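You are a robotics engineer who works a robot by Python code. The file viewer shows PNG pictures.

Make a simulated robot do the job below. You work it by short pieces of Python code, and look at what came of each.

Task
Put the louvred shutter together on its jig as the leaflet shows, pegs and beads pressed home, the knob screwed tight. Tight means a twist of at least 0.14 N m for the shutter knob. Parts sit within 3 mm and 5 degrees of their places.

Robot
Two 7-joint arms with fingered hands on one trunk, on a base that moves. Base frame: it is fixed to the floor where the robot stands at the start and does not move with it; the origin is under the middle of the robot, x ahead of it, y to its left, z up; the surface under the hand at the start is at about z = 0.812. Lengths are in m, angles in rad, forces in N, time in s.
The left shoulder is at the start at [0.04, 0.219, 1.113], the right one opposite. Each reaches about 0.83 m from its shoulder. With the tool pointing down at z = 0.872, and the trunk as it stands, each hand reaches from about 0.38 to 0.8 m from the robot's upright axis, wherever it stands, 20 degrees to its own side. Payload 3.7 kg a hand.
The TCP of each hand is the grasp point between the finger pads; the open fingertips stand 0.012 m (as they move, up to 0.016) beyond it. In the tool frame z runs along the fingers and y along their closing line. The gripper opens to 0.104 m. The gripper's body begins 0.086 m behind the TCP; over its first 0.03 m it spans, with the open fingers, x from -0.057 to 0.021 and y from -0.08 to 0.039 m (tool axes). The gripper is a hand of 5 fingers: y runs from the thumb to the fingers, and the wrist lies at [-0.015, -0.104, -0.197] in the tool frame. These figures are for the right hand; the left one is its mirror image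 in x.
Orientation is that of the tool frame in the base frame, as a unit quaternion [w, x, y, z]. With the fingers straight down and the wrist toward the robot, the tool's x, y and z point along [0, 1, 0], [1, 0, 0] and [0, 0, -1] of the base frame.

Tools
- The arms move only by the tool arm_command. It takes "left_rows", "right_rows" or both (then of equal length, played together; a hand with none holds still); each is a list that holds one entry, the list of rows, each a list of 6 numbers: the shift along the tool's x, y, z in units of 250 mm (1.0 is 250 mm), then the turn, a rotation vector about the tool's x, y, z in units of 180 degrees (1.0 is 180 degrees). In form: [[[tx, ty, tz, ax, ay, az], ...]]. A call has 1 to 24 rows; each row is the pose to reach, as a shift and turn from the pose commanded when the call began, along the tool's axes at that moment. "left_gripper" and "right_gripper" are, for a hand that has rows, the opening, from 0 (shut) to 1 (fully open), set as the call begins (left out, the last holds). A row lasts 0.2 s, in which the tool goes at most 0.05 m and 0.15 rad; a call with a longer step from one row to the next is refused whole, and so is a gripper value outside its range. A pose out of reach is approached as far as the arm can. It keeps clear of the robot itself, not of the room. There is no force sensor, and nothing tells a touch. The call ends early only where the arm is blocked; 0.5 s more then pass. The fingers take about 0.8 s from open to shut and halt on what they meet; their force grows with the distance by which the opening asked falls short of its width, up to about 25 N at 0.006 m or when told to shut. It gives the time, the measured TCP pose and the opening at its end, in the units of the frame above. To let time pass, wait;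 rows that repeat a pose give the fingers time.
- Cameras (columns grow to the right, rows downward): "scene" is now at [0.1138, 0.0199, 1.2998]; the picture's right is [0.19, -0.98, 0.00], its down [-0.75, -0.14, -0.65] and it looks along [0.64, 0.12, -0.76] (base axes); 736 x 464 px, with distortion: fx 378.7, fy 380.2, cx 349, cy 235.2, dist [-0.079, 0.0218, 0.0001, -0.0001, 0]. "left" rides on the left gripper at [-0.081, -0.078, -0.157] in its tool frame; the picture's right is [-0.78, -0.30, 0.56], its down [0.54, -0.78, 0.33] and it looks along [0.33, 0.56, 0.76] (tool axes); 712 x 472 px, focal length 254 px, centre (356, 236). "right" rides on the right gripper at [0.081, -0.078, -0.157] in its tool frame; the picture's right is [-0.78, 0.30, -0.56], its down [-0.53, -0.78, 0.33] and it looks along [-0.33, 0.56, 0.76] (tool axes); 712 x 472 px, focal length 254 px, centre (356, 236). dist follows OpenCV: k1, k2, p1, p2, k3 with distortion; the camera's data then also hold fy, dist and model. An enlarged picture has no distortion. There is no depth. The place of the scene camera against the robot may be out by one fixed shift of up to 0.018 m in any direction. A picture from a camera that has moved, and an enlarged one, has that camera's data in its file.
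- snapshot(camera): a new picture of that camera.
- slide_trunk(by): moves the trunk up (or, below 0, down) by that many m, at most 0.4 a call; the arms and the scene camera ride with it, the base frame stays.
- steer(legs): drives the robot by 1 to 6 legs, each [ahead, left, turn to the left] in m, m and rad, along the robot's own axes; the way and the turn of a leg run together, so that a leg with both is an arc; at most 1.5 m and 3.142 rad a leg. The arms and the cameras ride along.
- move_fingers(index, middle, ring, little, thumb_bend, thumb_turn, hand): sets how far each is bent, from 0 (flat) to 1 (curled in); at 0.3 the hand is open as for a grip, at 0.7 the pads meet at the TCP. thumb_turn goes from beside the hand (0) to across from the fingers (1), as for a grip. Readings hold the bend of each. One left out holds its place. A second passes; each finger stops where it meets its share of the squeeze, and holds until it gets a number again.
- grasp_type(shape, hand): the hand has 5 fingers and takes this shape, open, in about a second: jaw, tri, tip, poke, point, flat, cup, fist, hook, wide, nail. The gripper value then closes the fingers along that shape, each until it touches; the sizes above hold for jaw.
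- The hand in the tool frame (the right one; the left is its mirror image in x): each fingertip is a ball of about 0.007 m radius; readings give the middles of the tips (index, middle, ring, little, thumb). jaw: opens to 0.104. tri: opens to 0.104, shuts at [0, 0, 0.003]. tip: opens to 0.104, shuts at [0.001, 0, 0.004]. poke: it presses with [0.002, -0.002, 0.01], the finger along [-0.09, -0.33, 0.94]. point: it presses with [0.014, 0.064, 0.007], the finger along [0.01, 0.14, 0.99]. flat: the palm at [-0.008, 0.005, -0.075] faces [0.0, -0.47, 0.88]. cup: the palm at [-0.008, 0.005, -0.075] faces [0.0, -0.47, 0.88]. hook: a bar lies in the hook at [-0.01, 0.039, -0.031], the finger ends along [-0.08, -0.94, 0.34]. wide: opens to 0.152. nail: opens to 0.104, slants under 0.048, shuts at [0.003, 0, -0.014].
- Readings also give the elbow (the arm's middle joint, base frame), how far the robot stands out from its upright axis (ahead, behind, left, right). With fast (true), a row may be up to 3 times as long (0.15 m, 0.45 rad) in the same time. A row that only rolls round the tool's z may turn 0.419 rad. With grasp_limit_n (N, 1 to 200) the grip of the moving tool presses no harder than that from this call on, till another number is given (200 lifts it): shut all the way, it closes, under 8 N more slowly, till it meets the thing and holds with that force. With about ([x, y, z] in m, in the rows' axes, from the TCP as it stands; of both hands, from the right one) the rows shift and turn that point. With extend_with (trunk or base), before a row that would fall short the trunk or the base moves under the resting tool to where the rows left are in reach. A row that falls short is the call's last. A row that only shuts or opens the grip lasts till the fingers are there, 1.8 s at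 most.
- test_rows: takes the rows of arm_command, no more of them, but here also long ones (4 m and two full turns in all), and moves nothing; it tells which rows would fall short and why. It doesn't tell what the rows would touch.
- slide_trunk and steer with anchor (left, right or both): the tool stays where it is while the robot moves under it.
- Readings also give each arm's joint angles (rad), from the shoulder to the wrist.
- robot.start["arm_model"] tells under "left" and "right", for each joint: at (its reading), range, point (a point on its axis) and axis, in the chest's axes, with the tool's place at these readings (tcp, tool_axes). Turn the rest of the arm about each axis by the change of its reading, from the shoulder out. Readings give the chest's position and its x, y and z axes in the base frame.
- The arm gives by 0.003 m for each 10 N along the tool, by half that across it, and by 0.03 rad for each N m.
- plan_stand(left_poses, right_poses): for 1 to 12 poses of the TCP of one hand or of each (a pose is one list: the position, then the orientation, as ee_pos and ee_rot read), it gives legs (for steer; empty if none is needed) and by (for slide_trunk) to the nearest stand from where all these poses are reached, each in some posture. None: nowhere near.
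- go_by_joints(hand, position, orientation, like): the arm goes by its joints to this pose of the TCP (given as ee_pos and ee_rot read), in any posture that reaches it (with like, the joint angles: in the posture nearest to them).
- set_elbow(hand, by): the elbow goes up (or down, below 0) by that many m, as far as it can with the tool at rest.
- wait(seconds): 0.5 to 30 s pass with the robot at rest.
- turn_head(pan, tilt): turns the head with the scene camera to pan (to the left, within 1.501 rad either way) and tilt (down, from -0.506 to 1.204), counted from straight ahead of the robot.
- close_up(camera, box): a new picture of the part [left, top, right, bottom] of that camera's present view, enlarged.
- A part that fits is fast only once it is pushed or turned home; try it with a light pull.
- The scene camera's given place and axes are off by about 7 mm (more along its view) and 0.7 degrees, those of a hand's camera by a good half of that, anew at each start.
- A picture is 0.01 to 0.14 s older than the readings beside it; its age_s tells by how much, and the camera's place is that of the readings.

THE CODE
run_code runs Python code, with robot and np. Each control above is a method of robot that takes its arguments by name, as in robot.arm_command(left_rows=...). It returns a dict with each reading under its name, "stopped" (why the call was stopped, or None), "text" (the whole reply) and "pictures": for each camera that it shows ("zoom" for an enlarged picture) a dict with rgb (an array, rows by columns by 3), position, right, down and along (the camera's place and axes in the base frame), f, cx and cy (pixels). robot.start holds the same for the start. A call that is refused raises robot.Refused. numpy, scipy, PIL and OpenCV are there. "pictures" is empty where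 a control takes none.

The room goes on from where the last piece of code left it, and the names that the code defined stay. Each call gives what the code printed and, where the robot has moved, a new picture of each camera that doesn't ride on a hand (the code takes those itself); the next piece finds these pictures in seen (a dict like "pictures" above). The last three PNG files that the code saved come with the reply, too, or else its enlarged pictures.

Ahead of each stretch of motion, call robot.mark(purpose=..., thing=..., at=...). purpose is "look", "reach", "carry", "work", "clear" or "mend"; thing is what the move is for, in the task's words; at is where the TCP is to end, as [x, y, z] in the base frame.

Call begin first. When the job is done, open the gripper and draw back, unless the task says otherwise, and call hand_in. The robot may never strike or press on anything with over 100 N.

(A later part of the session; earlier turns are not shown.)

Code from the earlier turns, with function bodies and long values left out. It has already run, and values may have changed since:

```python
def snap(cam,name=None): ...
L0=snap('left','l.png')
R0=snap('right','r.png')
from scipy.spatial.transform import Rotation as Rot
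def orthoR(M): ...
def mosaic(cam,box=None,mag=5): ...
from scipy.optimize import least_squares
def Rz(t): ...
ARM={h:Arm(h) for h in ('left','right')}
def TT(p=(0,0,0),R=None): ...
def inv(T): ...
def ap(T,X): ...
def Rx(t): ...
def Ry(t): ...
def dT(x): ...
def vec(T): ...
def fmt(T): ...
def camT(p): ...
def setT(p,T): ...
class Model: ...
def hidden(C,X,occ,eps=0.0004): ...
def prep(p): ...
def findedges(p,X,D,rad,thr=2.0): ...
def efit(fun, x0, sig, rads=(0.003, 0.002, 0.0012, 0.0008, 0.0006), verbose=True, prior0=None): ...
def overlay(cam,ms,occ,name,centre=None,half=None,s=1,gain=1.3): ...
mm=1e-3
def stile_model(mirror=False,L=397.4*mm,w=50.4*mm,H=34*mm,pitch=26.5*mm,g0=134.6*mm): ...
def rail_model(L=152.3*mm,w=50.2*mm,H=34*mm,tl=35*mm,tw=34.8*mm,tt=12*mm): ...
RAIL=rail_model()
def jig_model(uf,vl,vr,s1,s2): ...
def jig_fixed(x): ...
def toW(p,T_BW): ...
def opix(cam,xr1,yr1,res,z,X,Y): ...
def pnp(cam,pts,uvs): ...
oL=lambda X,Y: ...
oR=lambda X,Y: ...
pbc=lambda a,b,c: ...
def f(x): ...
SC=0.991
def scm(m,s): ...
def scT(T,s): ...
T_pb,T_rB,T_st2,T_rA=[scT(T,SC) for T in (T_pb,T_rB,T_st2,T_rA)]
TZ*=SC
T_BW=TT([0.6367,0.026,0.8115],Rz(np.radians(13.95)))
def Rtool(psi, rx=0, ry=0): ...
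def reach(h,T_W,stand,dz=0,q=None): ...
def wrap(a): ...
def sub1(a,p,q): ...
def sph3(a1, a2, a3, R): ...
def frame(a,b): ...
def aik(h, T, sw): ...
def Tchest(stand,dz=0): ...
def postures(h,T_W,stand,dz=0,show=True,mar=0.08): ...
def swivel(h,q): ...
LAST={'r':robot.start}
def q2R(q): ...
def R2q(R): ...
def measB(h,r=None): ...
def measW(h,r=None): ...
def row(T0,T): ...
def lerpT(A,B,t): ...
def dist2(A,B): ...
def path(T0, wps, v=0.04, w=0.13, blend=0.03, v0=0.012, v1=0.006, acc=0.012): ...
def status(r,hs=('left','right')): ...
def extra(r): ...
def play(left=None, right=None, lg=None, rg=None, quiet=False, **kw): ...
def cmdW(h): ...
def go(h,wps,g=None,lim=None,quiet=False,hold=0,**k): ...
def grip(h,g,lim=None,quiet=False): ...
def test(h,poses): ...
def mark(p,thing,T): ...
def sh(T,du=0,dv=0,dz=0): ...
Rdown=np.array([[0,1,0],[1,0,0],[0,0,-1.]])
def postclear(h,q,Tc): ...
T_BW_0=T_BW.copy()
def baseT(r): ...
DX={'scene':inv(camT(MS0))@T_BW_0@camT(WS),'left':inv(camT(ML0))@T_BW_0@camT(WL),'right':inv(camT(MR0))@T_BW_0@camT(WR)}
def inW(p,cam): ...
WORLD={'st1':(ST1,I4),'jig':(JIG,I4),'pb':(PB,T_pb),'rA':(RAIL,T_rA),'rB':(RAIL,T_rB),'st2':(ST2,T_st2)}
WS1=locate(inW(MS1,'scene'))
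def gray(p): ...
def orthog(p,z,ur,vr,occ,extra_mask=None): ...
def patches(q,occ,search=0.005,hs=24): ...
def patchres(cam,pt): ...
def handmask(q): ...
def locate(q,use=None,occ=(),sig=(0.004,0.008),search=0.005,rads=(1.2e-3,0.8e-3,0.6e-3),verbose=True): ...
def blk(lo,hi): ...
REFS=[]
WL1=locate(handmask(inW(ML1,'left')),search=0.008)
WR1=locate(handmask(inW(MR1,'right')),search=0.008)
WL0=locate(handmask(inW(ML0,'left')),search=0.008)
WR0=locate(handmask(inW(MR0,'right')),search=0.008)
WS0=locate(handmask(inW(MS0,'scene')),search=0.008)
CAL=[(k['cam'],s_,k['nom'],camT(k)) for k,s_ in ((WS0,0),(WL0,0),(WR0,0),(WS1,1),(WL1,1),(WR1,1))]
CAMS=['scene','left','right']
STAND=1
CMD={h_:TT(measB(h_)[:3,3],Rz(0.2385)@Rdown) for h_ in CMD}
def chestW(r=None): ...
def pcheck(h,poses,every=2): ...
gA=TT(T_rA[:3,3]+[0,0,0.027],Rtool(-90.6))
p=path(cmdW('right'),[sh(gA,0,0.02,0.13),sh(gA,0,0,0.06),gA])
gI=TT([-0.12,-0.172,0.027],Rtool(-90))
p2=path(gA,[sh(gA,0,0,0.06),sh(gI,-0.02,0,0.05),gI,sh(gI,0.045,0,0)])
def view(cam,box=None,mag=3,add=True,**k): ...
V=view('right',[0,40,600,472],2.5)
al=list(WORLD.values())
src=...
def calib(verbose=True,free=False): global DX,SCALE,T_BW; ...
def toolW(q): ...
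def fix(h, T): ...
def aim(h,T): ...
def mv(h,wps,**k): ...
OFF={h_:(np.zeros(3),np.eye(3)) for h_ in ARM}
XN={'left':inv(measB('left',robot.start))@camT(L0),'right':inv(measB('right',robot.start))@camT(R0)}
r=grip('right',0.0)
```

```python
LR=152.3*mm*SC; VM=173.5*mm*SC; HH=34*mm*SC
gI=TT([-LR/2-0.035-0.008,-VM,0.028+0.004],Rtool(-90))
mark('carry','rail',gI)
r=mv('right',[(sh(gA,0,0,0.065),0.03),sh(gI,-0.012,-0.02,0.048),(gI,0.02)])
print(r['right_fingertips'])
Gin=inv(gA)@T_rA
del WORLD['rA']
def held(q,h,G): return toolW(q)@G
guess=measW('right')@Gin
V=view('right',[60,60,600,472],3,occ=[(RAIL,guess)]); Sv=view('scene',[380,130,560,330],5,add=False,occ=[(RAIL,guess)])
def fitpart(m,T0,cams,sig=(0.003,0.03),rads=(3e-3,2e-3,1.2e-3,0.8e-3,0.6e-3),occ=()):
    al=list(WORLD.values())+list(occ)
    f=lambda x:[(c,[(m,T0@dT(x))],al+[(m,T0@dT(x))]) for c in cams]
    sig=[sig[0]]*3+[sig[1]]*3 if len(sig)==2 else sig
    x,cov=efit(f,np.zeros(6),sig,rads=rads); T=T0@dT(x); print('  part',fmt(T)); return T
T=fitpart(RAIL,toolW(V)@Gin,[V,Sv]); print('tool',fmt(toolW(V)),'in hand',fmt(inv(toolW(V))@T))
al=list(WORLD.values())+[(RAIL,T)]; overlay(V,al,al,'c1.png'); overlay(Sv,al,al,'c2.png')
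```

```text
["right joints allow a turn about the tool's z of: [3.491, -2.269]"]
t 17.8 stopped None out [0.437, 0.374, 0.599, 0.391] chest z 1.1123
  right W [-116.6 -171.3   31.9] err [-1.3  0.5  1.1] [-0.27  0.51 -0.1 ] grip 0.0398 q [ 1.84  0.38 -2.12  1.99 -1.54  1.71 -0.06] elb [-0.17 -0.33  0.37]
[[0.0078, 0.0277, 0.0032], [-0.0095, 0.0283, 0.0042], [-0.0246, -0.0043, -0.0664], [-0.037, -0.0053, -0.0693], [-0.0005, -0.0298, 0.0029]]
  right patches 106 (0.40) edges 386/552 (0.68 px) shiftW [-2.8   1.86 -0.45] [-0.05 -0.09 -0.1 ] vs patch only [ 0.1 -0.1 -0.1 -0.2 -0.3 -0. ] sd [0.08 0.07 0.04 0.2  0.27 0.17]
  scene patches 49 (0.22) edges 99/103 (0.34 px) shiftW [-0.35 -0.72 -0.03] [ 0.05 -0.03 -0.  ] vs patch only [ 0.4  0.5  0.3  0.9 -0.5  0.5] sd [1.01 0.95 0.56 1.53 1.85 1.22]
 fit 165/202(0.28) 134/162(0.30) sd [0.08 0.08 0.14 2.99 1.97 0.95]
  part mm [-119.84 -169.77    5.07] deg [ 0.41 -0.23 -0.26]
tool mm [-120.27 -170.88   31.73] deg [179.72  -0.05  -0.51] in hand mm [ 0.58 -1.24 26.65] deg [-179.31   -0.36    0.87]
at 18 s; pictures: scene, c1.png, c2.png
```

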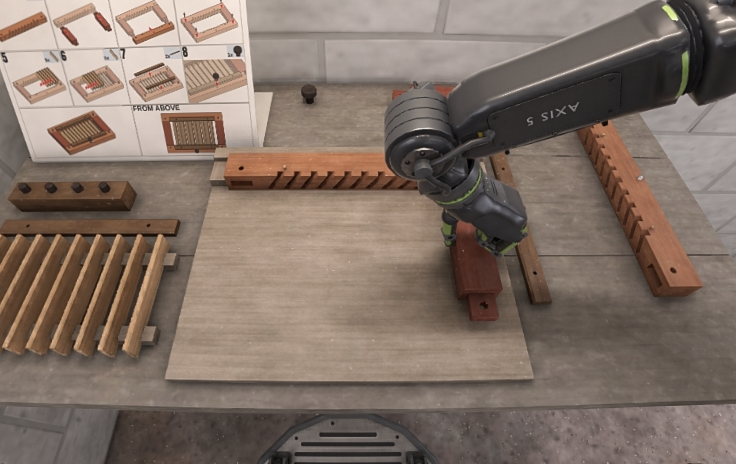

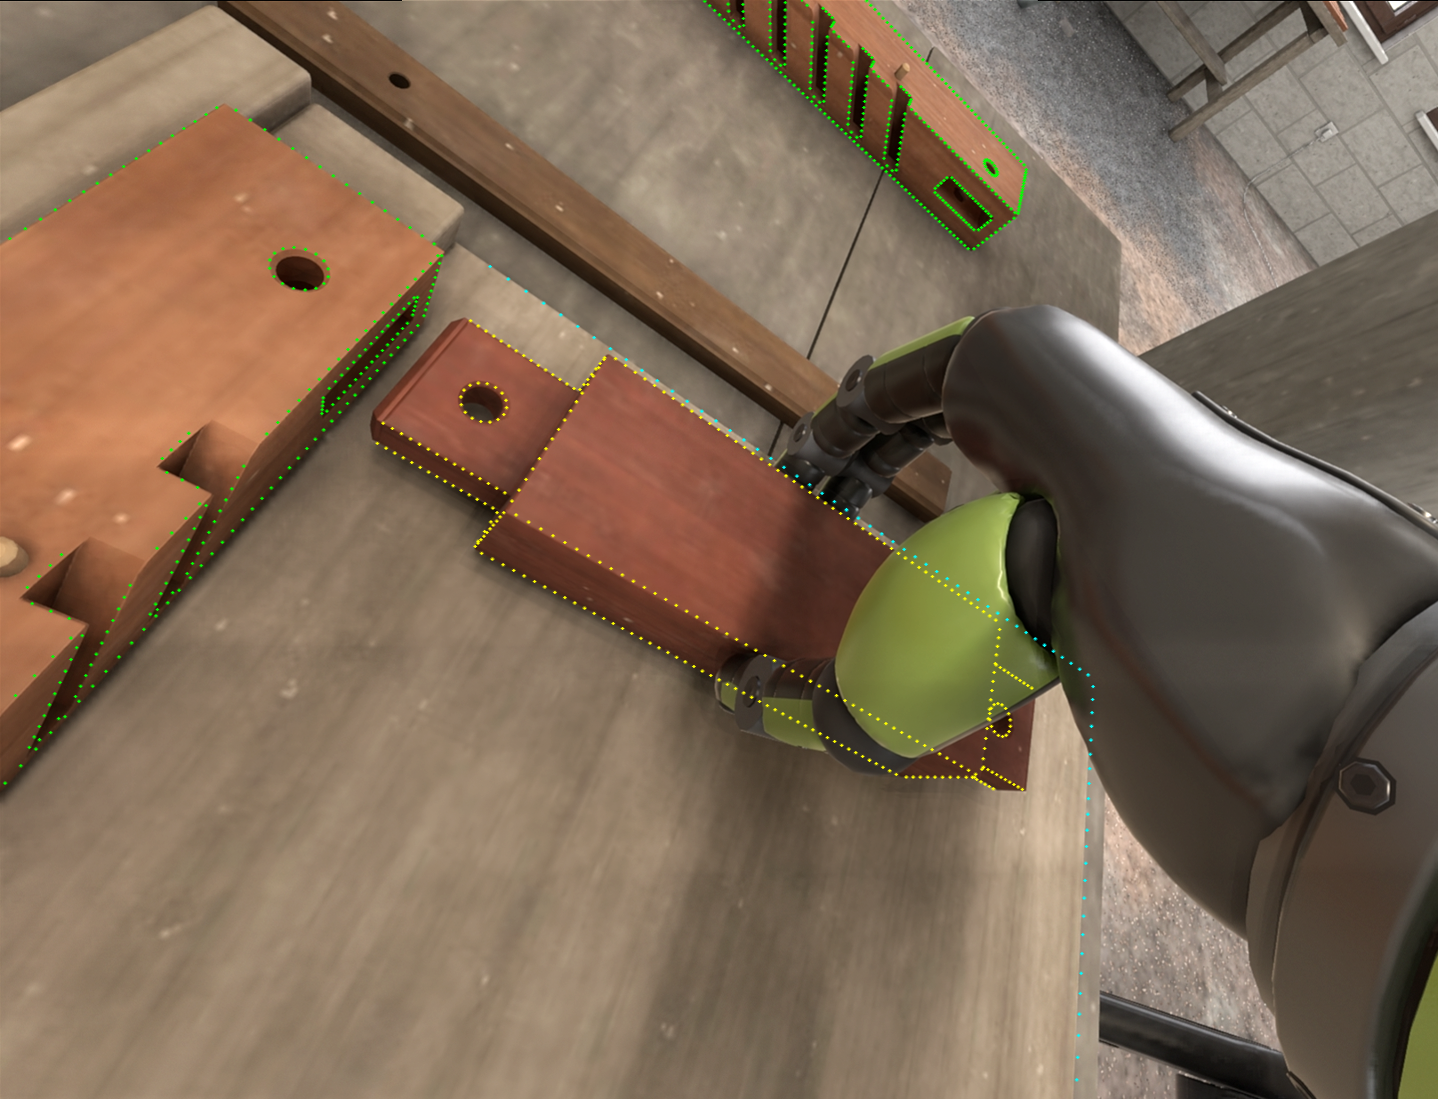

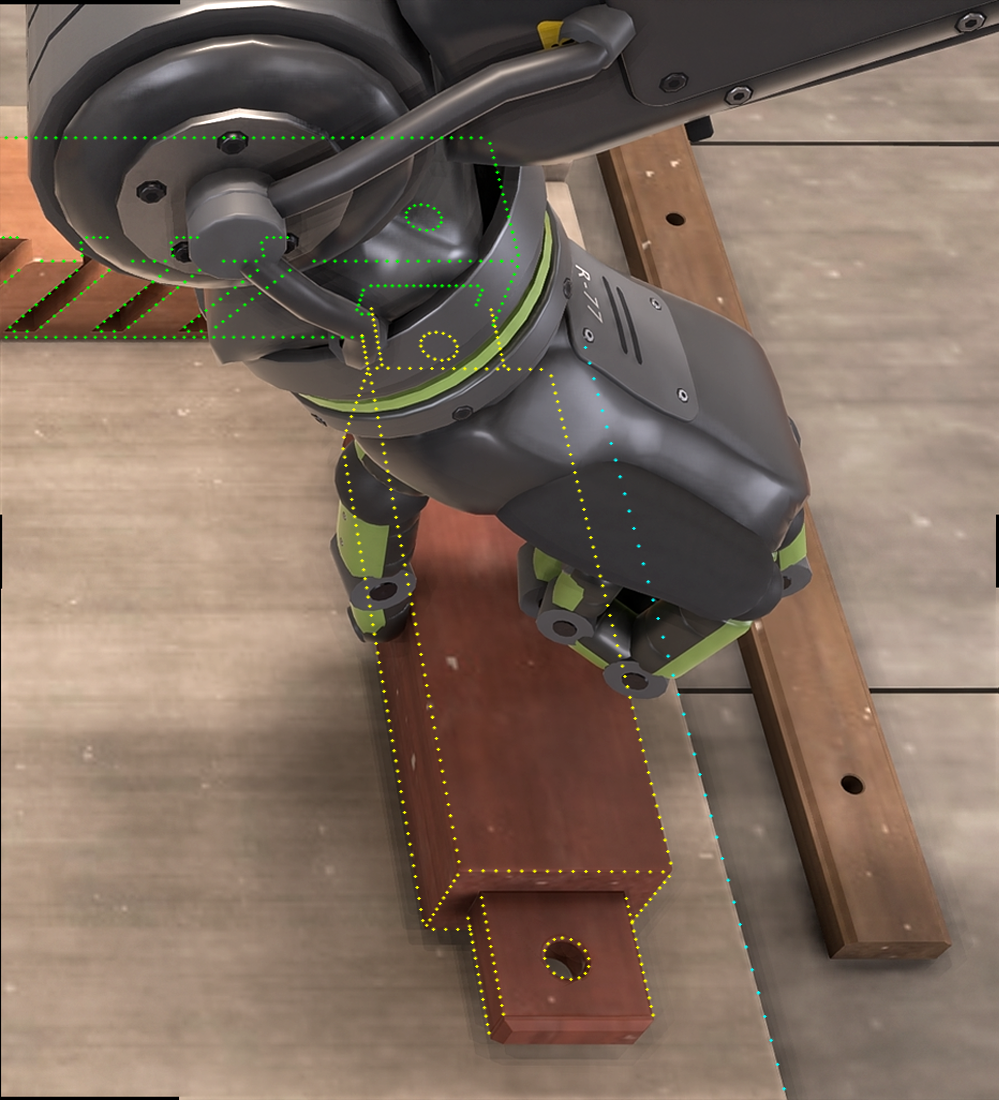

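```python
calib(free=True); calib()
def bring(h,Tnow,wps,**k):
    # move the held part from its measured pose through the given poses
    G=inv(Tnow)@cmdW(h)
    return go(h,[(w[0]@G,w[1]) if isinstance(w,tuple) else w@G for w in wps],**k)
```

```text
free scale 0.9931 +-0.0022
T_BW mm [631.73  23.81 812.03] deg [-0.08  0.01 13.77]
scene mm [-1.67  7.32  1.17] deg [ 0.84  0.15 -0.08] sd [1.  1.2 1.3]
left mm [-0.51  1.68 -0.97] deg [ 0.05  0.32 -0.11] sd [1.1 1.2 1.4]
right mm [-0.83  3.36  0.05] deg [-0.12 -0.03  0.31] sd [1.  0.8 1.2]
   left 1 [-0.6 -0.  -0.7] [ 0.03 -0.02 -0.02]
   right 1 [ 0.5  0.  -0.4] [-0.    0.   -0.01]
   right 1 [-1.7  0.9  1.1] [-0.07  0.03 -0.05]
   right 1 [ 1.3 -1.   0.3] [0.03 0.06 0.08]
at 18 s; pictures: none, as the robot has not moved
```

```python
D=TT([-LR/2,-VM,0.0])
mark('work','rail',sh(gI,0.044,0,-0.005))
r=bring('right',T,[(sh(D,-0.039,0,0.0003),0.005),(sh(D,-0.028,0,0),0.005),(sh(D,0.0025,0,0),0.008)],blend=0.002)
V=view('right',[60,60,600,472],3,occ=[(RAIL,D)],add=False); Sv=view('scene',[380,130,560,330],5,add=False,occ=[(RAIL,D)])
T=fitpart(RAIL,D,[V,Sv]); print('tool',fmt(toolW(V)),'in hand',fmt(inv(toolW(V))@T))
al=list(WORLD.values())+[(RAIL,T)]; overlay(V,al,al,'c1.png')
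```

```text
["right joints allow a turn about the tool's z of: [3.665, -2.269]"]
t 19.8 stopped None out [0.456, 0.375, 0.599, 0.383] chest z 1.1123
  right W [ -73.6 -174.1   28.4] err [-5.  -1.5  2.7] [-0.19  0.43 -0.36] grip 0.0399 q [ 1.82  0.36 -2.13  1.8  -1.57  1.71 -0.21] elb [-0.16 -0.32  0.36]
  right patches 81 (0.38) edges 447/574 (0.55 px) shiftW [-0.79  0.36 -0.92] [ 0.04 -0.05 -0.05] vs patch only [ 0.  -0.   0.  -0.1 -0.1 -0.2] sd [0.09 0.07 0.05 0.2  0.31 0.18]
  scene patches 67 (0.31) edges 161/181 (0.54 px) shiftW [ 0.24 -0.21  0.3 ] [ 0.02  0.02 -0.02] vs patch only [ 0.6  0.4  0.4  0.7 -0.8  0.5] sd [0.79 0.7  0.36 1.16 1.43 0.77]
 fit 122/146(0.36) 140/168(0.55) sd [0.12 0.11 0.16 2.6  2.46 1.23]
  part mm [ -75.91 -171.86    0.86] deg [-0.17 -0.49  0.96]
tool mm [ -74.29 -172.63   26.84] deg [179.39   0.07  -0.92] in hand mm [-1.35 -1.04 25.98] deg [-179.56    1.43    1.7 ]
at 20 s; pictures: scene, c1.png
```

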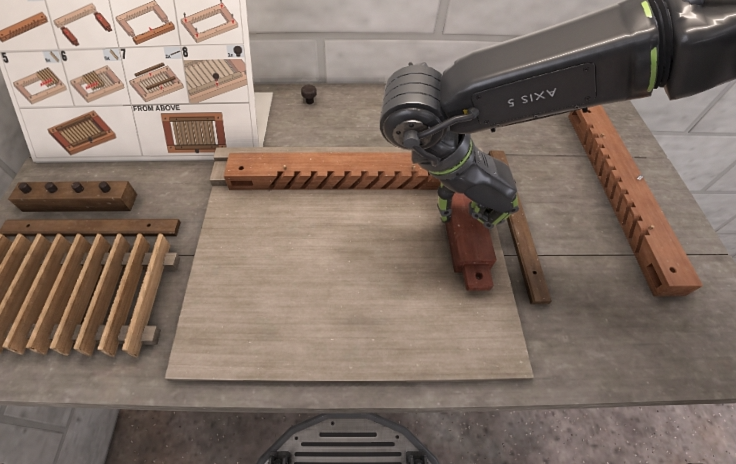

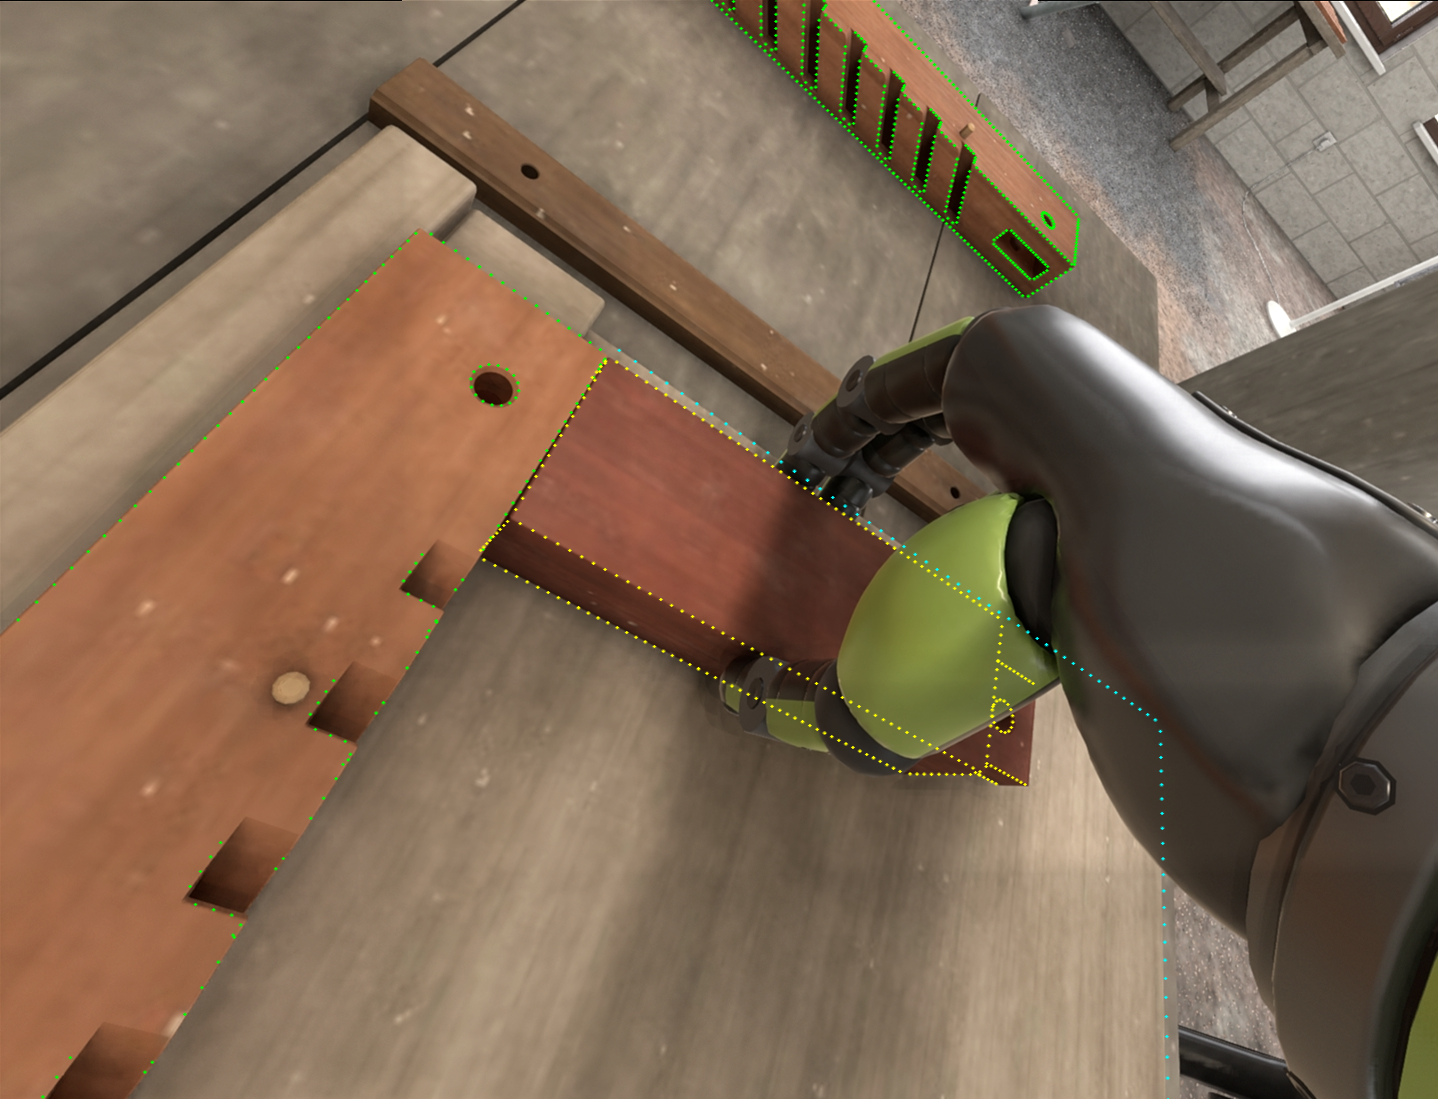

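```python
r=bring('right',T,[(sh(D,0.0005,0,0.0003),0.003)])
mark('clear','rail',[-0.06,-0.172,0.14])
r=grip('right',0.66,quiet=True)
M=measW('right'); fix('right',M)
r=mv('right',[(TT([M[0,3],-0.172,0.075],M[:3,:3]),0.025),TT([-0.04,-0.172,0.16],Rtool(-70))])
WORLD['rA']=(RAIL,D)
Sv=view('scene',[380,130,560,330],5,add=False,use=['st1','jig','st2']); V=view('right',[0,60,600,472],2.5,use=['st1','jig','st2','rB'])
del WORLD['rA']; T=fitpart(RAIL,D,[V,Sv]); WORLD['rA']=(RAIL,T); al=list(WORLD.values()); overlay(V,al,al,'c1.png')
calib(free=True)
```

```text
["right joints allow a turn about the tool's z of: [3.665, -2.269]"]
t 20.4 stopped None out [0.459, 0.375, 0.599, 0.383] chest z 1.1123
  right W [ -73.2 -174.1   28.3] err [-5.7 -1.2  3.3] [-0.34  0.17  0.15] grip 0.0399 q [ 1.82  0.36 -2.13  1.8  -1.56  1.71 -0.21] elb [-0.16 -0.32  0.36]
  offset [ 5.3  0.2 -2.5] [-0.23 -0.1  -0.15]
["right joints allow a turn about the tool's z of: [4.189, -1.92]"]
t 24.2 stopped None out [0.502, 0.373, 0.599, 0.407] chest z 1.1133
  right W [ -36.6 -173.8  159.6] err [-1.8 -2.   2.1] [-0.1   0.25 -0.16] grip 0.0697 q [ 2.08  0.44 -2.02  1.84 -1.57  1.78 -0.67] elb [-0.2  -0.34  0.44]
  scene patches 73 (0.21) edges 197/277 (0.71 px) shiftW [-0.35 -0.16 -0.53] [-0.02 -0.06 -0.  ] vs patch only [ 0.1  0.5  0.5  0.8 -0.1  0. ] sd [0.31 0.27 0.25 0.47 0.53 0.33]
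  right patches 194 (0.31) edges 1017/1153 (0.44 px) shiftW [-0.83  1.24 -0.87] [-0.03  0.05 -0.05] vs patch only [-0.1 -0.  -0.  -0.   0.2 -0.1] sd [0.09 0.06 0.03 0.13 0.22 0.09]
 fit 220/237(0.25) 243/270(0.38) sd [0.09 0.07 0.14 2.16 1.62 0.78]
  part mm [ -75.82 -171.71    0.74] deg [-0.08 -0.41  0.71]
free scale 0.9930 +-0.0023
at 24 s; pictures: scene, c1.png
```

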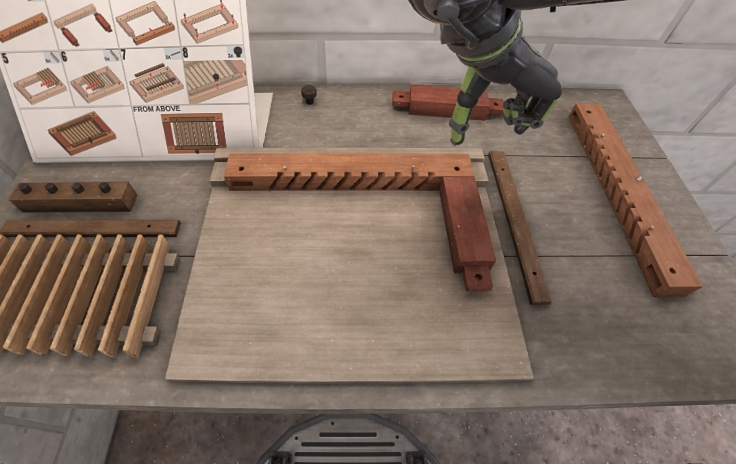

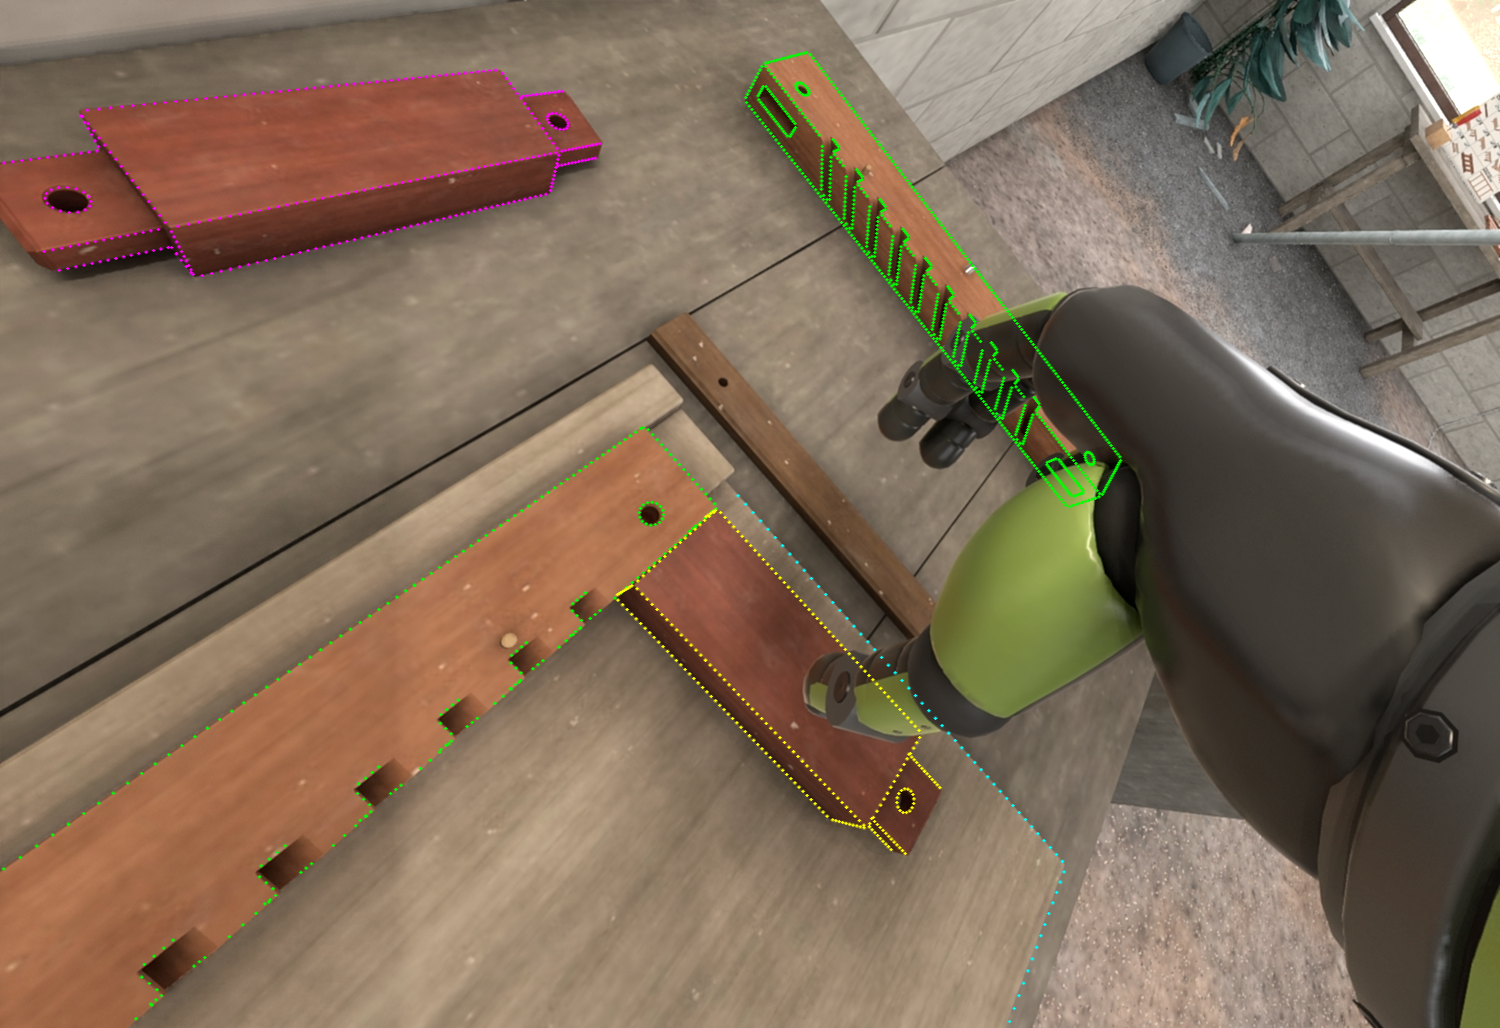

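```python
def rescale(s):
    global SC,TZ,T_pb,T_rB,T_st2,WS1,REFS,CAL,LR,VM,HH
    SC*=s; TZ*=s; done=set()
    for k,(m,T) in list(WORLD.items()):
        if id(m) not in done: scm(m,s); done.add(id(m))
        WORLD[k]=(m,scT(T,s))
    T_pb,T_rB,T_st2=[scT(T,s) for T in (T_pb,T_rB,T_st2)]; WS1=setT(WS1,scT(camT(WS1),s)); CAL=[(c,k,N,scT(Wc,s)) for c,k,N,Wc in CAL]
    al=[v for k,v in WORLD.items() if k!='rA']+[(RAIL,scT(T_rA,s))]
    REFS=[(z,ur,vr,*orthog(WS1,z,ur,vr,al)[:2]) for z,ur,vr in ((0,(-0.294,-0.001),(-0.222,0.222)),(TZ,(-0.323,0.293),(-0.556,0.576)))]
    LR=152.3*mm*SC; VM=173.5*mm*SC; HH=34*mm*SC
rescale(0.994); calib(); print(SC,LR,VM)
Tc=chestW(); Tf=TT([0.04,-0.19,0.17],Rtool(-6)); stn=(Tc[0,3],Tc[1,3],vec(Tc)[5])
o=postures('right',Tf,stn); q0=np.array(LAST['r']['right_joint angles']); print(swivel('right',q0))
qg=[q for s,q,m_,e_ in o['-'] if s==100][0]
for t in np.linspace(0,1,11):
    q=q0*(1-t)+qg*t; tt,R,P,_=ARM['right'].fk(q); Tt=Tc@TT(tt,R); print(round(t,1),Tt[:3,3].round(3),'z',Tt[:3,2].round(2),'cam',ap(Tt,[0.081,-0.078,-0.157]).round(2),round(postclear('right',q,Tc),3))
```

```text
T_BW mm [630.83  22.58 813.38] deg [-0.05  0.02 13.76]
scene mm [-0.49  7.17  3.  ] deg [ 0.83  0.14 -0.05] sd [0.9 1.2 1.4]
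left mm [ 2.32  0.36 -0.68] deg [ 0.04  0.31 -0.08] sd [1.1 1.1 1.4]
right mm [-0.08  4.62  0.9 ] deg [-0.15 -0.03  0.32] sd [1.  0.8 1.3]
   right 1 [ 0.3  0.1 -0.1] [-0.04  0.01 -0.03]
   right 1 [-1.2  0.7  0.6] [-0.08  0.02 -0.06]
   right 1 [ 0.7 -0.2 -0.5] [0.02 0.06 0.07]
   right 1 [ 0.5 -0.7  0.8] [ 0.02 -0.05  0.04]
0.985054 0.1500237242 0.17090686900000002
   J6+ sw 50 .. 130 (11) best 100 [ 1.92  0.79 -1.81  1.84 -1.94  1.26 -1.92] elbow [-0.24 -0.43  0.38]
   J6- sw 50 .. 130 (11) best 100 [ 1.92  0.79 -1.81  1.84  1.2  -1.26  1.23] elbow [-0.24 -0.43  0.38]
117.4443849478598
0.0 [-0.037 -0.173  0.158] z [-0. -0. -1.] cam [ 0.01 -0.07  0.31] 0.181
0.1 [-0.065 -0.098  0.134] z [-0.05  0.42 -0.91] cam [ 0.01 -0.08  0.31] 0.177
0.2 [-0.083 -0.022  0.15 ] z [ 0.01  0.75 -0.66] cam [ 0.01 -0.1   0.3 ] 0.172
0.3 [-0.077  0.038  0.194] z [ 0.21  0.9  -0.37] cam [-0.   -0.12  0.28] 0.166
0.4 [-0.045  0.069  0.249] z [ 0.48  0.86 -0.17] cam [-0.02 -0.12  0.27] 0.161
0.5 [0.006 0.064 0.293] z [ 0.74  0.66 -0.13] cam [-0.05 -0.12  0.26] 0.156
0.6 [0.06  0.029 0.312] z [ 0.88  0.39 -0.26] cam [-0.07 -0.1   0.27] 0.15
0.7 [ 0.101 -0.027  0.301] z [ 0.86  0.15 -0.5 ] cam [-0.08 -0.09  0.28] 0.145
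0.8 [ 0.115 -0.089  0.263] z [ 0.66  0.   -0.75] cam [-0.07 -0.08  0.31] 0.139
0.9 [ 0.094 -0.146  0.214] z [ 0.35 -0.04 -0.94] cam [-0.05 -0.08  0.32] 0.133
1.0 [ 0.04  -0.19   0.169] z [-0. -0. -1.] cam [-0.03 -0.1   0.33] 0.127
at 24 s; pictures: none, as the robot has not moved
```

```python
gB=TT(T_rB[:3,3]+[0,0,0.027],Rtool(np.degrees(vec(T_rB)[5])-90))
mark('reach','rail',gB)
Tf=TT([0.06,-0.17,0.17],Rtool(-6)); o=postures('right',Tf,stn); qg=[q for s,q,m_,e_ in o['-'] if s==100][0]
TB=T_BW@Tf
try:
    r=robot.go_by_joints(hand='right',position=[float(a) for a in TB[:3,3]],orientation=R2q(TB[:3,:3]),like=[float(a) for a in qg]); LAST['r']=r; CMD['right']=TB; print(extra(r)); status(r)
except robot.Refused as e: print('refused',e)
```

```text
J6+ sw 40 .. 130 (10) best 100 [ 1.88  0.71 -1.78  1.75 -1.94  1.27 -1.92] elbow [-0.22 -0.41  0.37]
   J6- sw 40 .. 130 (10) best 100 [ 1.88  0.71 -1.78  1.75  1.2  -1.27  1.22] elbow [-0.22 -0.41  0.37]
[]
t 29.1 stopped None out [0.63, 0.374, 0.598, 0.482] chest z 1.1122
  left W [-137.4  377.5  334.5] err [-0.   0.2  0.4] [-0.07  0.09  0.14] grip 0.1034 q [ 0.25  1.82  0.44  2.01  1.79 -1.49  0.54] elb [-0.46  0.53  0.39]
  right W [  60.8 -169.   170.3] err [0.8 1.  0.3] [ 0.14  0.04 -0.21] grip 0.0697 q [ 1.84  0.72 -1.71  1.75  1.18 -1.3   1.2 ] elb [-0.22 -0.41  0.36]
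at 29 s; pictures: scene
```

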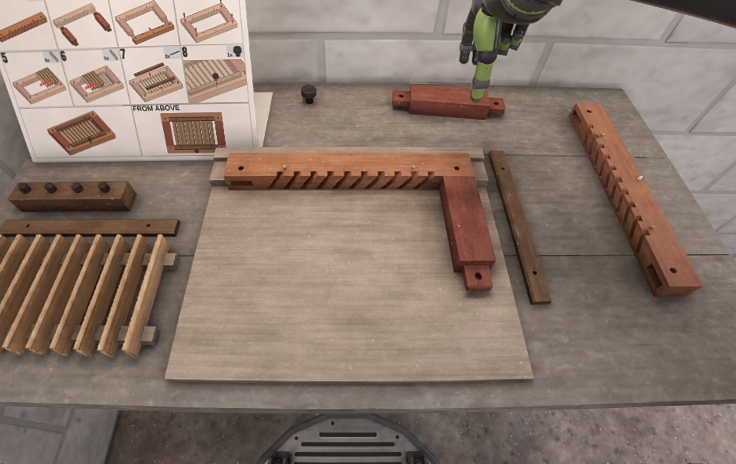

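```python
V=view('right',[0,60,600,472],2.5); calib(False); fix('right',toolW(V))
p=path(cmdW('right'),[aim('right',sh(gB,-0.005,0,0.075)),(aim('right',gB),0.02)]); pcheck('right',p,4); print(test('right',p))
r=play(right=p,rg=0.7)
V=view('right',[0,60,600,472],2.5); print('tool',fmt(toolW(V)),'want',fmt(gB)); al=list(WORLD.values()); overlay(V,al,al,'c1.png')
```

```text
right patches 129 (0.30) edges 1089/1206 (0.47 px) shiftW [ 0.56 -0.73  0.68] [0.08 0.02 0.  ] vs patch only [ 0.1 -0.2  0.1 -0.4 -0.3 -0.2] sd [0.13 0.14 0.06 0.34 0.35 0.17]
  offset [-1.2 -1.1  0.7] [-0.02 -0.07  0.03]
0 [ 0.07  -0.172  0.165] D 0.430 e 0.0000 sw 97 [ 1.83  0.7  -1.72  1.71  1.17 -1.29  1.19] sw -20..140 post min 0.146
4 [ 0.184 -0.19   0.106] D 0.538 e 0.0001 sw 98 [ 1.66  0.48 -1.73  1.12  1.21 -1.04  0.88] sw -20..140 post min 0.182
8 [ 0.219 -0.195  0.024] D 0.578 e 0.0000 sw 99 [ 1.5   0.34 -1.74  0.8   1.22 -0.86  0.75] sw -20..140 post min 0.198
9 [ 0.22  -0.195  0.016] D 0.579 e 0.0001 sw 99 [ 1.48  0.33 -1.74  0.78  1.22 -0.85  0.75] sw -20..140 post min 0.199
every row is in reach
right fingertips at the last pose, as now bent (base frame): [[0.93, -0.1, 0.825], [0.933, -0.118, 0.825], [0.887, -0.14, 0.884], [0.886, -0.152, 0.891], [0.848, -0.121, 0.826]]
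["right joints allow a turn about the tool's z of: [0.698, -0.524]"]
t 31.7 stopped None out [0.789, 0.374, 0.599, 0.374] chest z 1.1127
  right W [ 218.4 -196.6   14.9] err [-1.2 -1.7 -1. ] [ 0.09  0.21 -0.51] grip 0.0733 q [ 1.47  0.35 -1.7   0.79  1.19 -0.86  0.75] elb [-0.16 -0.31  0.26]
  right patches 48 (0.39) edges 212/283 (0.57 px) shiftW [ 0.24  0.38 -0.44] [-0.03 -0.02  0.07] vs patch only [-0.1 -0.1  0.1 -0.7 -0.1 -0.7] sd [0.2  0.33 0.15 1.59 1.17 0.71]
tool mm [ 220.32 -194.93   14.77] deg [133.6  120.37  -0.05] want mm [ 220.74 -193.79   15.18] deg [133.49 120.75   0.  ]
at 32 s; pictures: scene, c1.png
```

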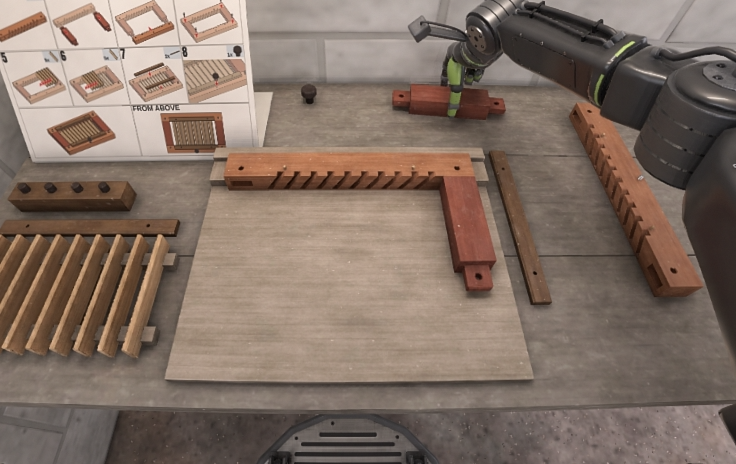

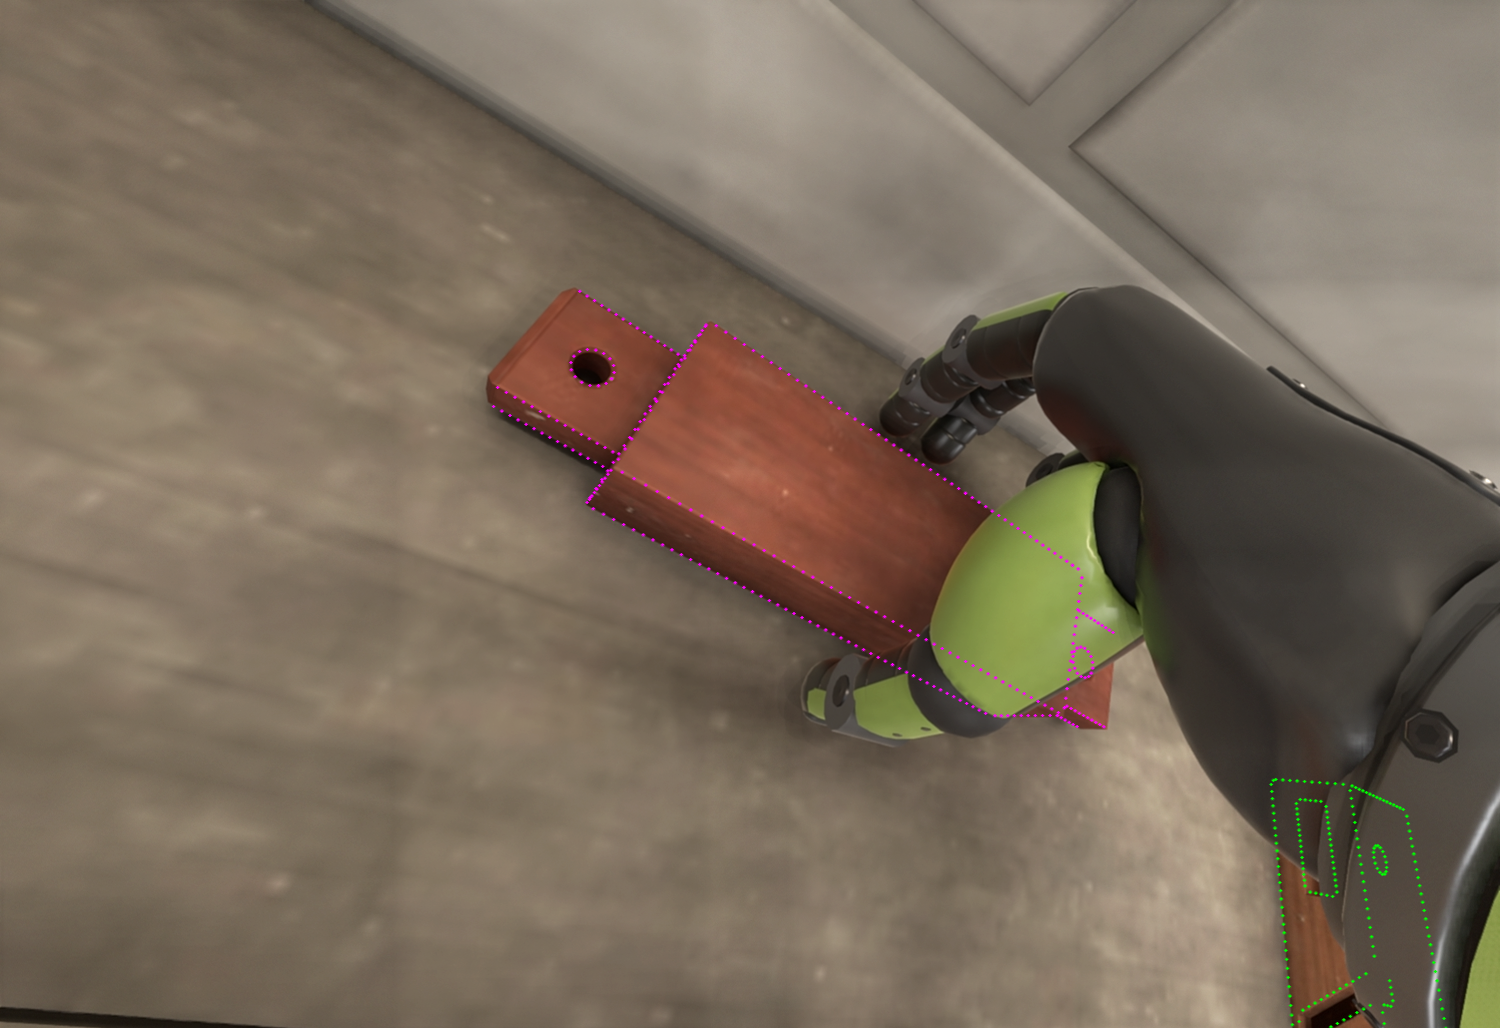

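```python
Gin=inv(toolW(V))@T_rB; fix('right',toolW(V))
r=grip('right',0.0,quiet=True); print(r['right_grip_width'])
del WORLD['rB']
gI=TT([-LR/2-0.035-0.008,VM,0.027+0.005],Rtool(90))
mark('carry','rail',gI)
p=path(cmdW('right'),[(aim('right',sh(gB,-0.01,0,0.08)),0.03),aim('right',sh(gI,-0.012,-0.02,0.055)),(aim('right',gI),0.02)]); print(len(p)); pcheck('right',p,4)
r=play(right=p)
guess=measW('right')@Gin
V=view('right',[60,60,600,472],3,occ=[(RAIL,guess)]); Sv=view('scene',[130,130,330,330],5,add=False,occ=[(RAIL,guess)]); Lv=view('left',[400,100,712,400],4,occ=[(RAIL,guess)])
T=fitpart(RAIL,toolW(V)@Gin,[V,Sv,Lv]); print('tool',fmt(toolW(V)),'in hand',fmt(inv(toolW(V))@T))
al=list(WORLD.values())+[(RAIL,T)]; overlay(V,al,al,'c1.png'); overlay(Lv,al,al,'c2.png')
```

```text
offset [-0.7  0.   1.1] [0.13 0.03 0.26]
0.0406
19
0 [ 0.218 -0.195  0.028] D 0.576 e 0.0001 sw 97 [ 1.49  0.35 -1.7   0.82  1.19 -0.88  0.75] sw -20..140 post min 0.198
4 [ 0.159 -0.142  0.095] D 0.518 e 0.0000 sw 95 [ 1.62  0.5  -1.68  1.25  1.23 -0.98  0.72] sw -20..140 post min 0.180
8 [ 0.053 -0.035  0.092] D 0.452 e 0.0000 sw 94 [ 1.61  0.52 -1.66  1.61  1.3  -0.92  0.52] sw -10..140 post min 0.177
12 [-0.053  0.072  0.09 ] D 0.425 e 0.0000 sw 93 [ 1.59  0.36 -1.63  1.74  1.44 -0.88  0.23] sw 0..140 post min 0.198
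16 [-0.124  0.162  0.059] D 0.447 e 0.0000 sw 90 [ 1.5   0.11 -1.64  1.63  1.54 -0.86 -0.06] sw 10..160 post min 0.219
18 [-0.119  0.171  0.033] D 0.461 e 0.0001 sw 90 [ 1.46  0.07 -1.66  1.57  1.52 -0.83 -0.1 ] sw 10..160 post min 0.221
["right joints allow a turn about the tool's z of: [2.094, -1.396]"]
t 38.6 stopped None out [0.442, 0.375, 0.599, 0.281] chest z 1.1103
  right W [-118.3  169.6   32.3] err [ 0.5 -1.3 -0.8] [-0.23  0.13 -0.01] grip 0.0391 q [ 1.47  0.08 -1.67  1.58  1.53 -0.82 -0.1 ] elb [-0.14 -0.23  0.27]
  right patches 61 (0.32) edges 310/346 (0.30 px) shiftW [-0.83  0.74 -0.1 ] [-0.05 -0.11 -0.08] vs patch only [ 0.  -0.1  0.  -0.2 -0.1  0. ] sd [0.09 0.1  0.07 0.5  0.32 0.22]
  scene patches 78 (0.31) edges 205/225 (0.33 px) shiftW [ 0.1  -0.17  0.44] [0.   0.02 0.  ] vs patch only [ 0.1 -0.3 -0.1 -0.5 -0.1  0.1] sd [0.25 0.41 0.28 0.73 0.48 0.21]
  left patches 55 (0.43) edges 478/546 (0.57 px) shiftW [ 0.83  0.21 -0.91] [-0.04  0.16  0.09] vs patch only [-1.2 -0.3  0.7 -0.7  2.4 -0. ] sd [0.47 0.27 0.31 0.43 1.   0.31]
 fit 192/230(0.28) 142/181(0.34) 170/228(0.56) sd [0.04 0.06 0.09 2.53 1.1  0.44]
  part mm [-119.95  169.98    5.64] deg [   1.22   -1.28 -179.91]
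tool mm [-119.14  172.8    32.03] deg [   0.44 -179.97    0.29] in hand mm [ 0.81 -2.72 26.4 ] deg [-179.36   -0.31   -1.25]
at 39 s; pictures: scene, c1.png, c2.png
```

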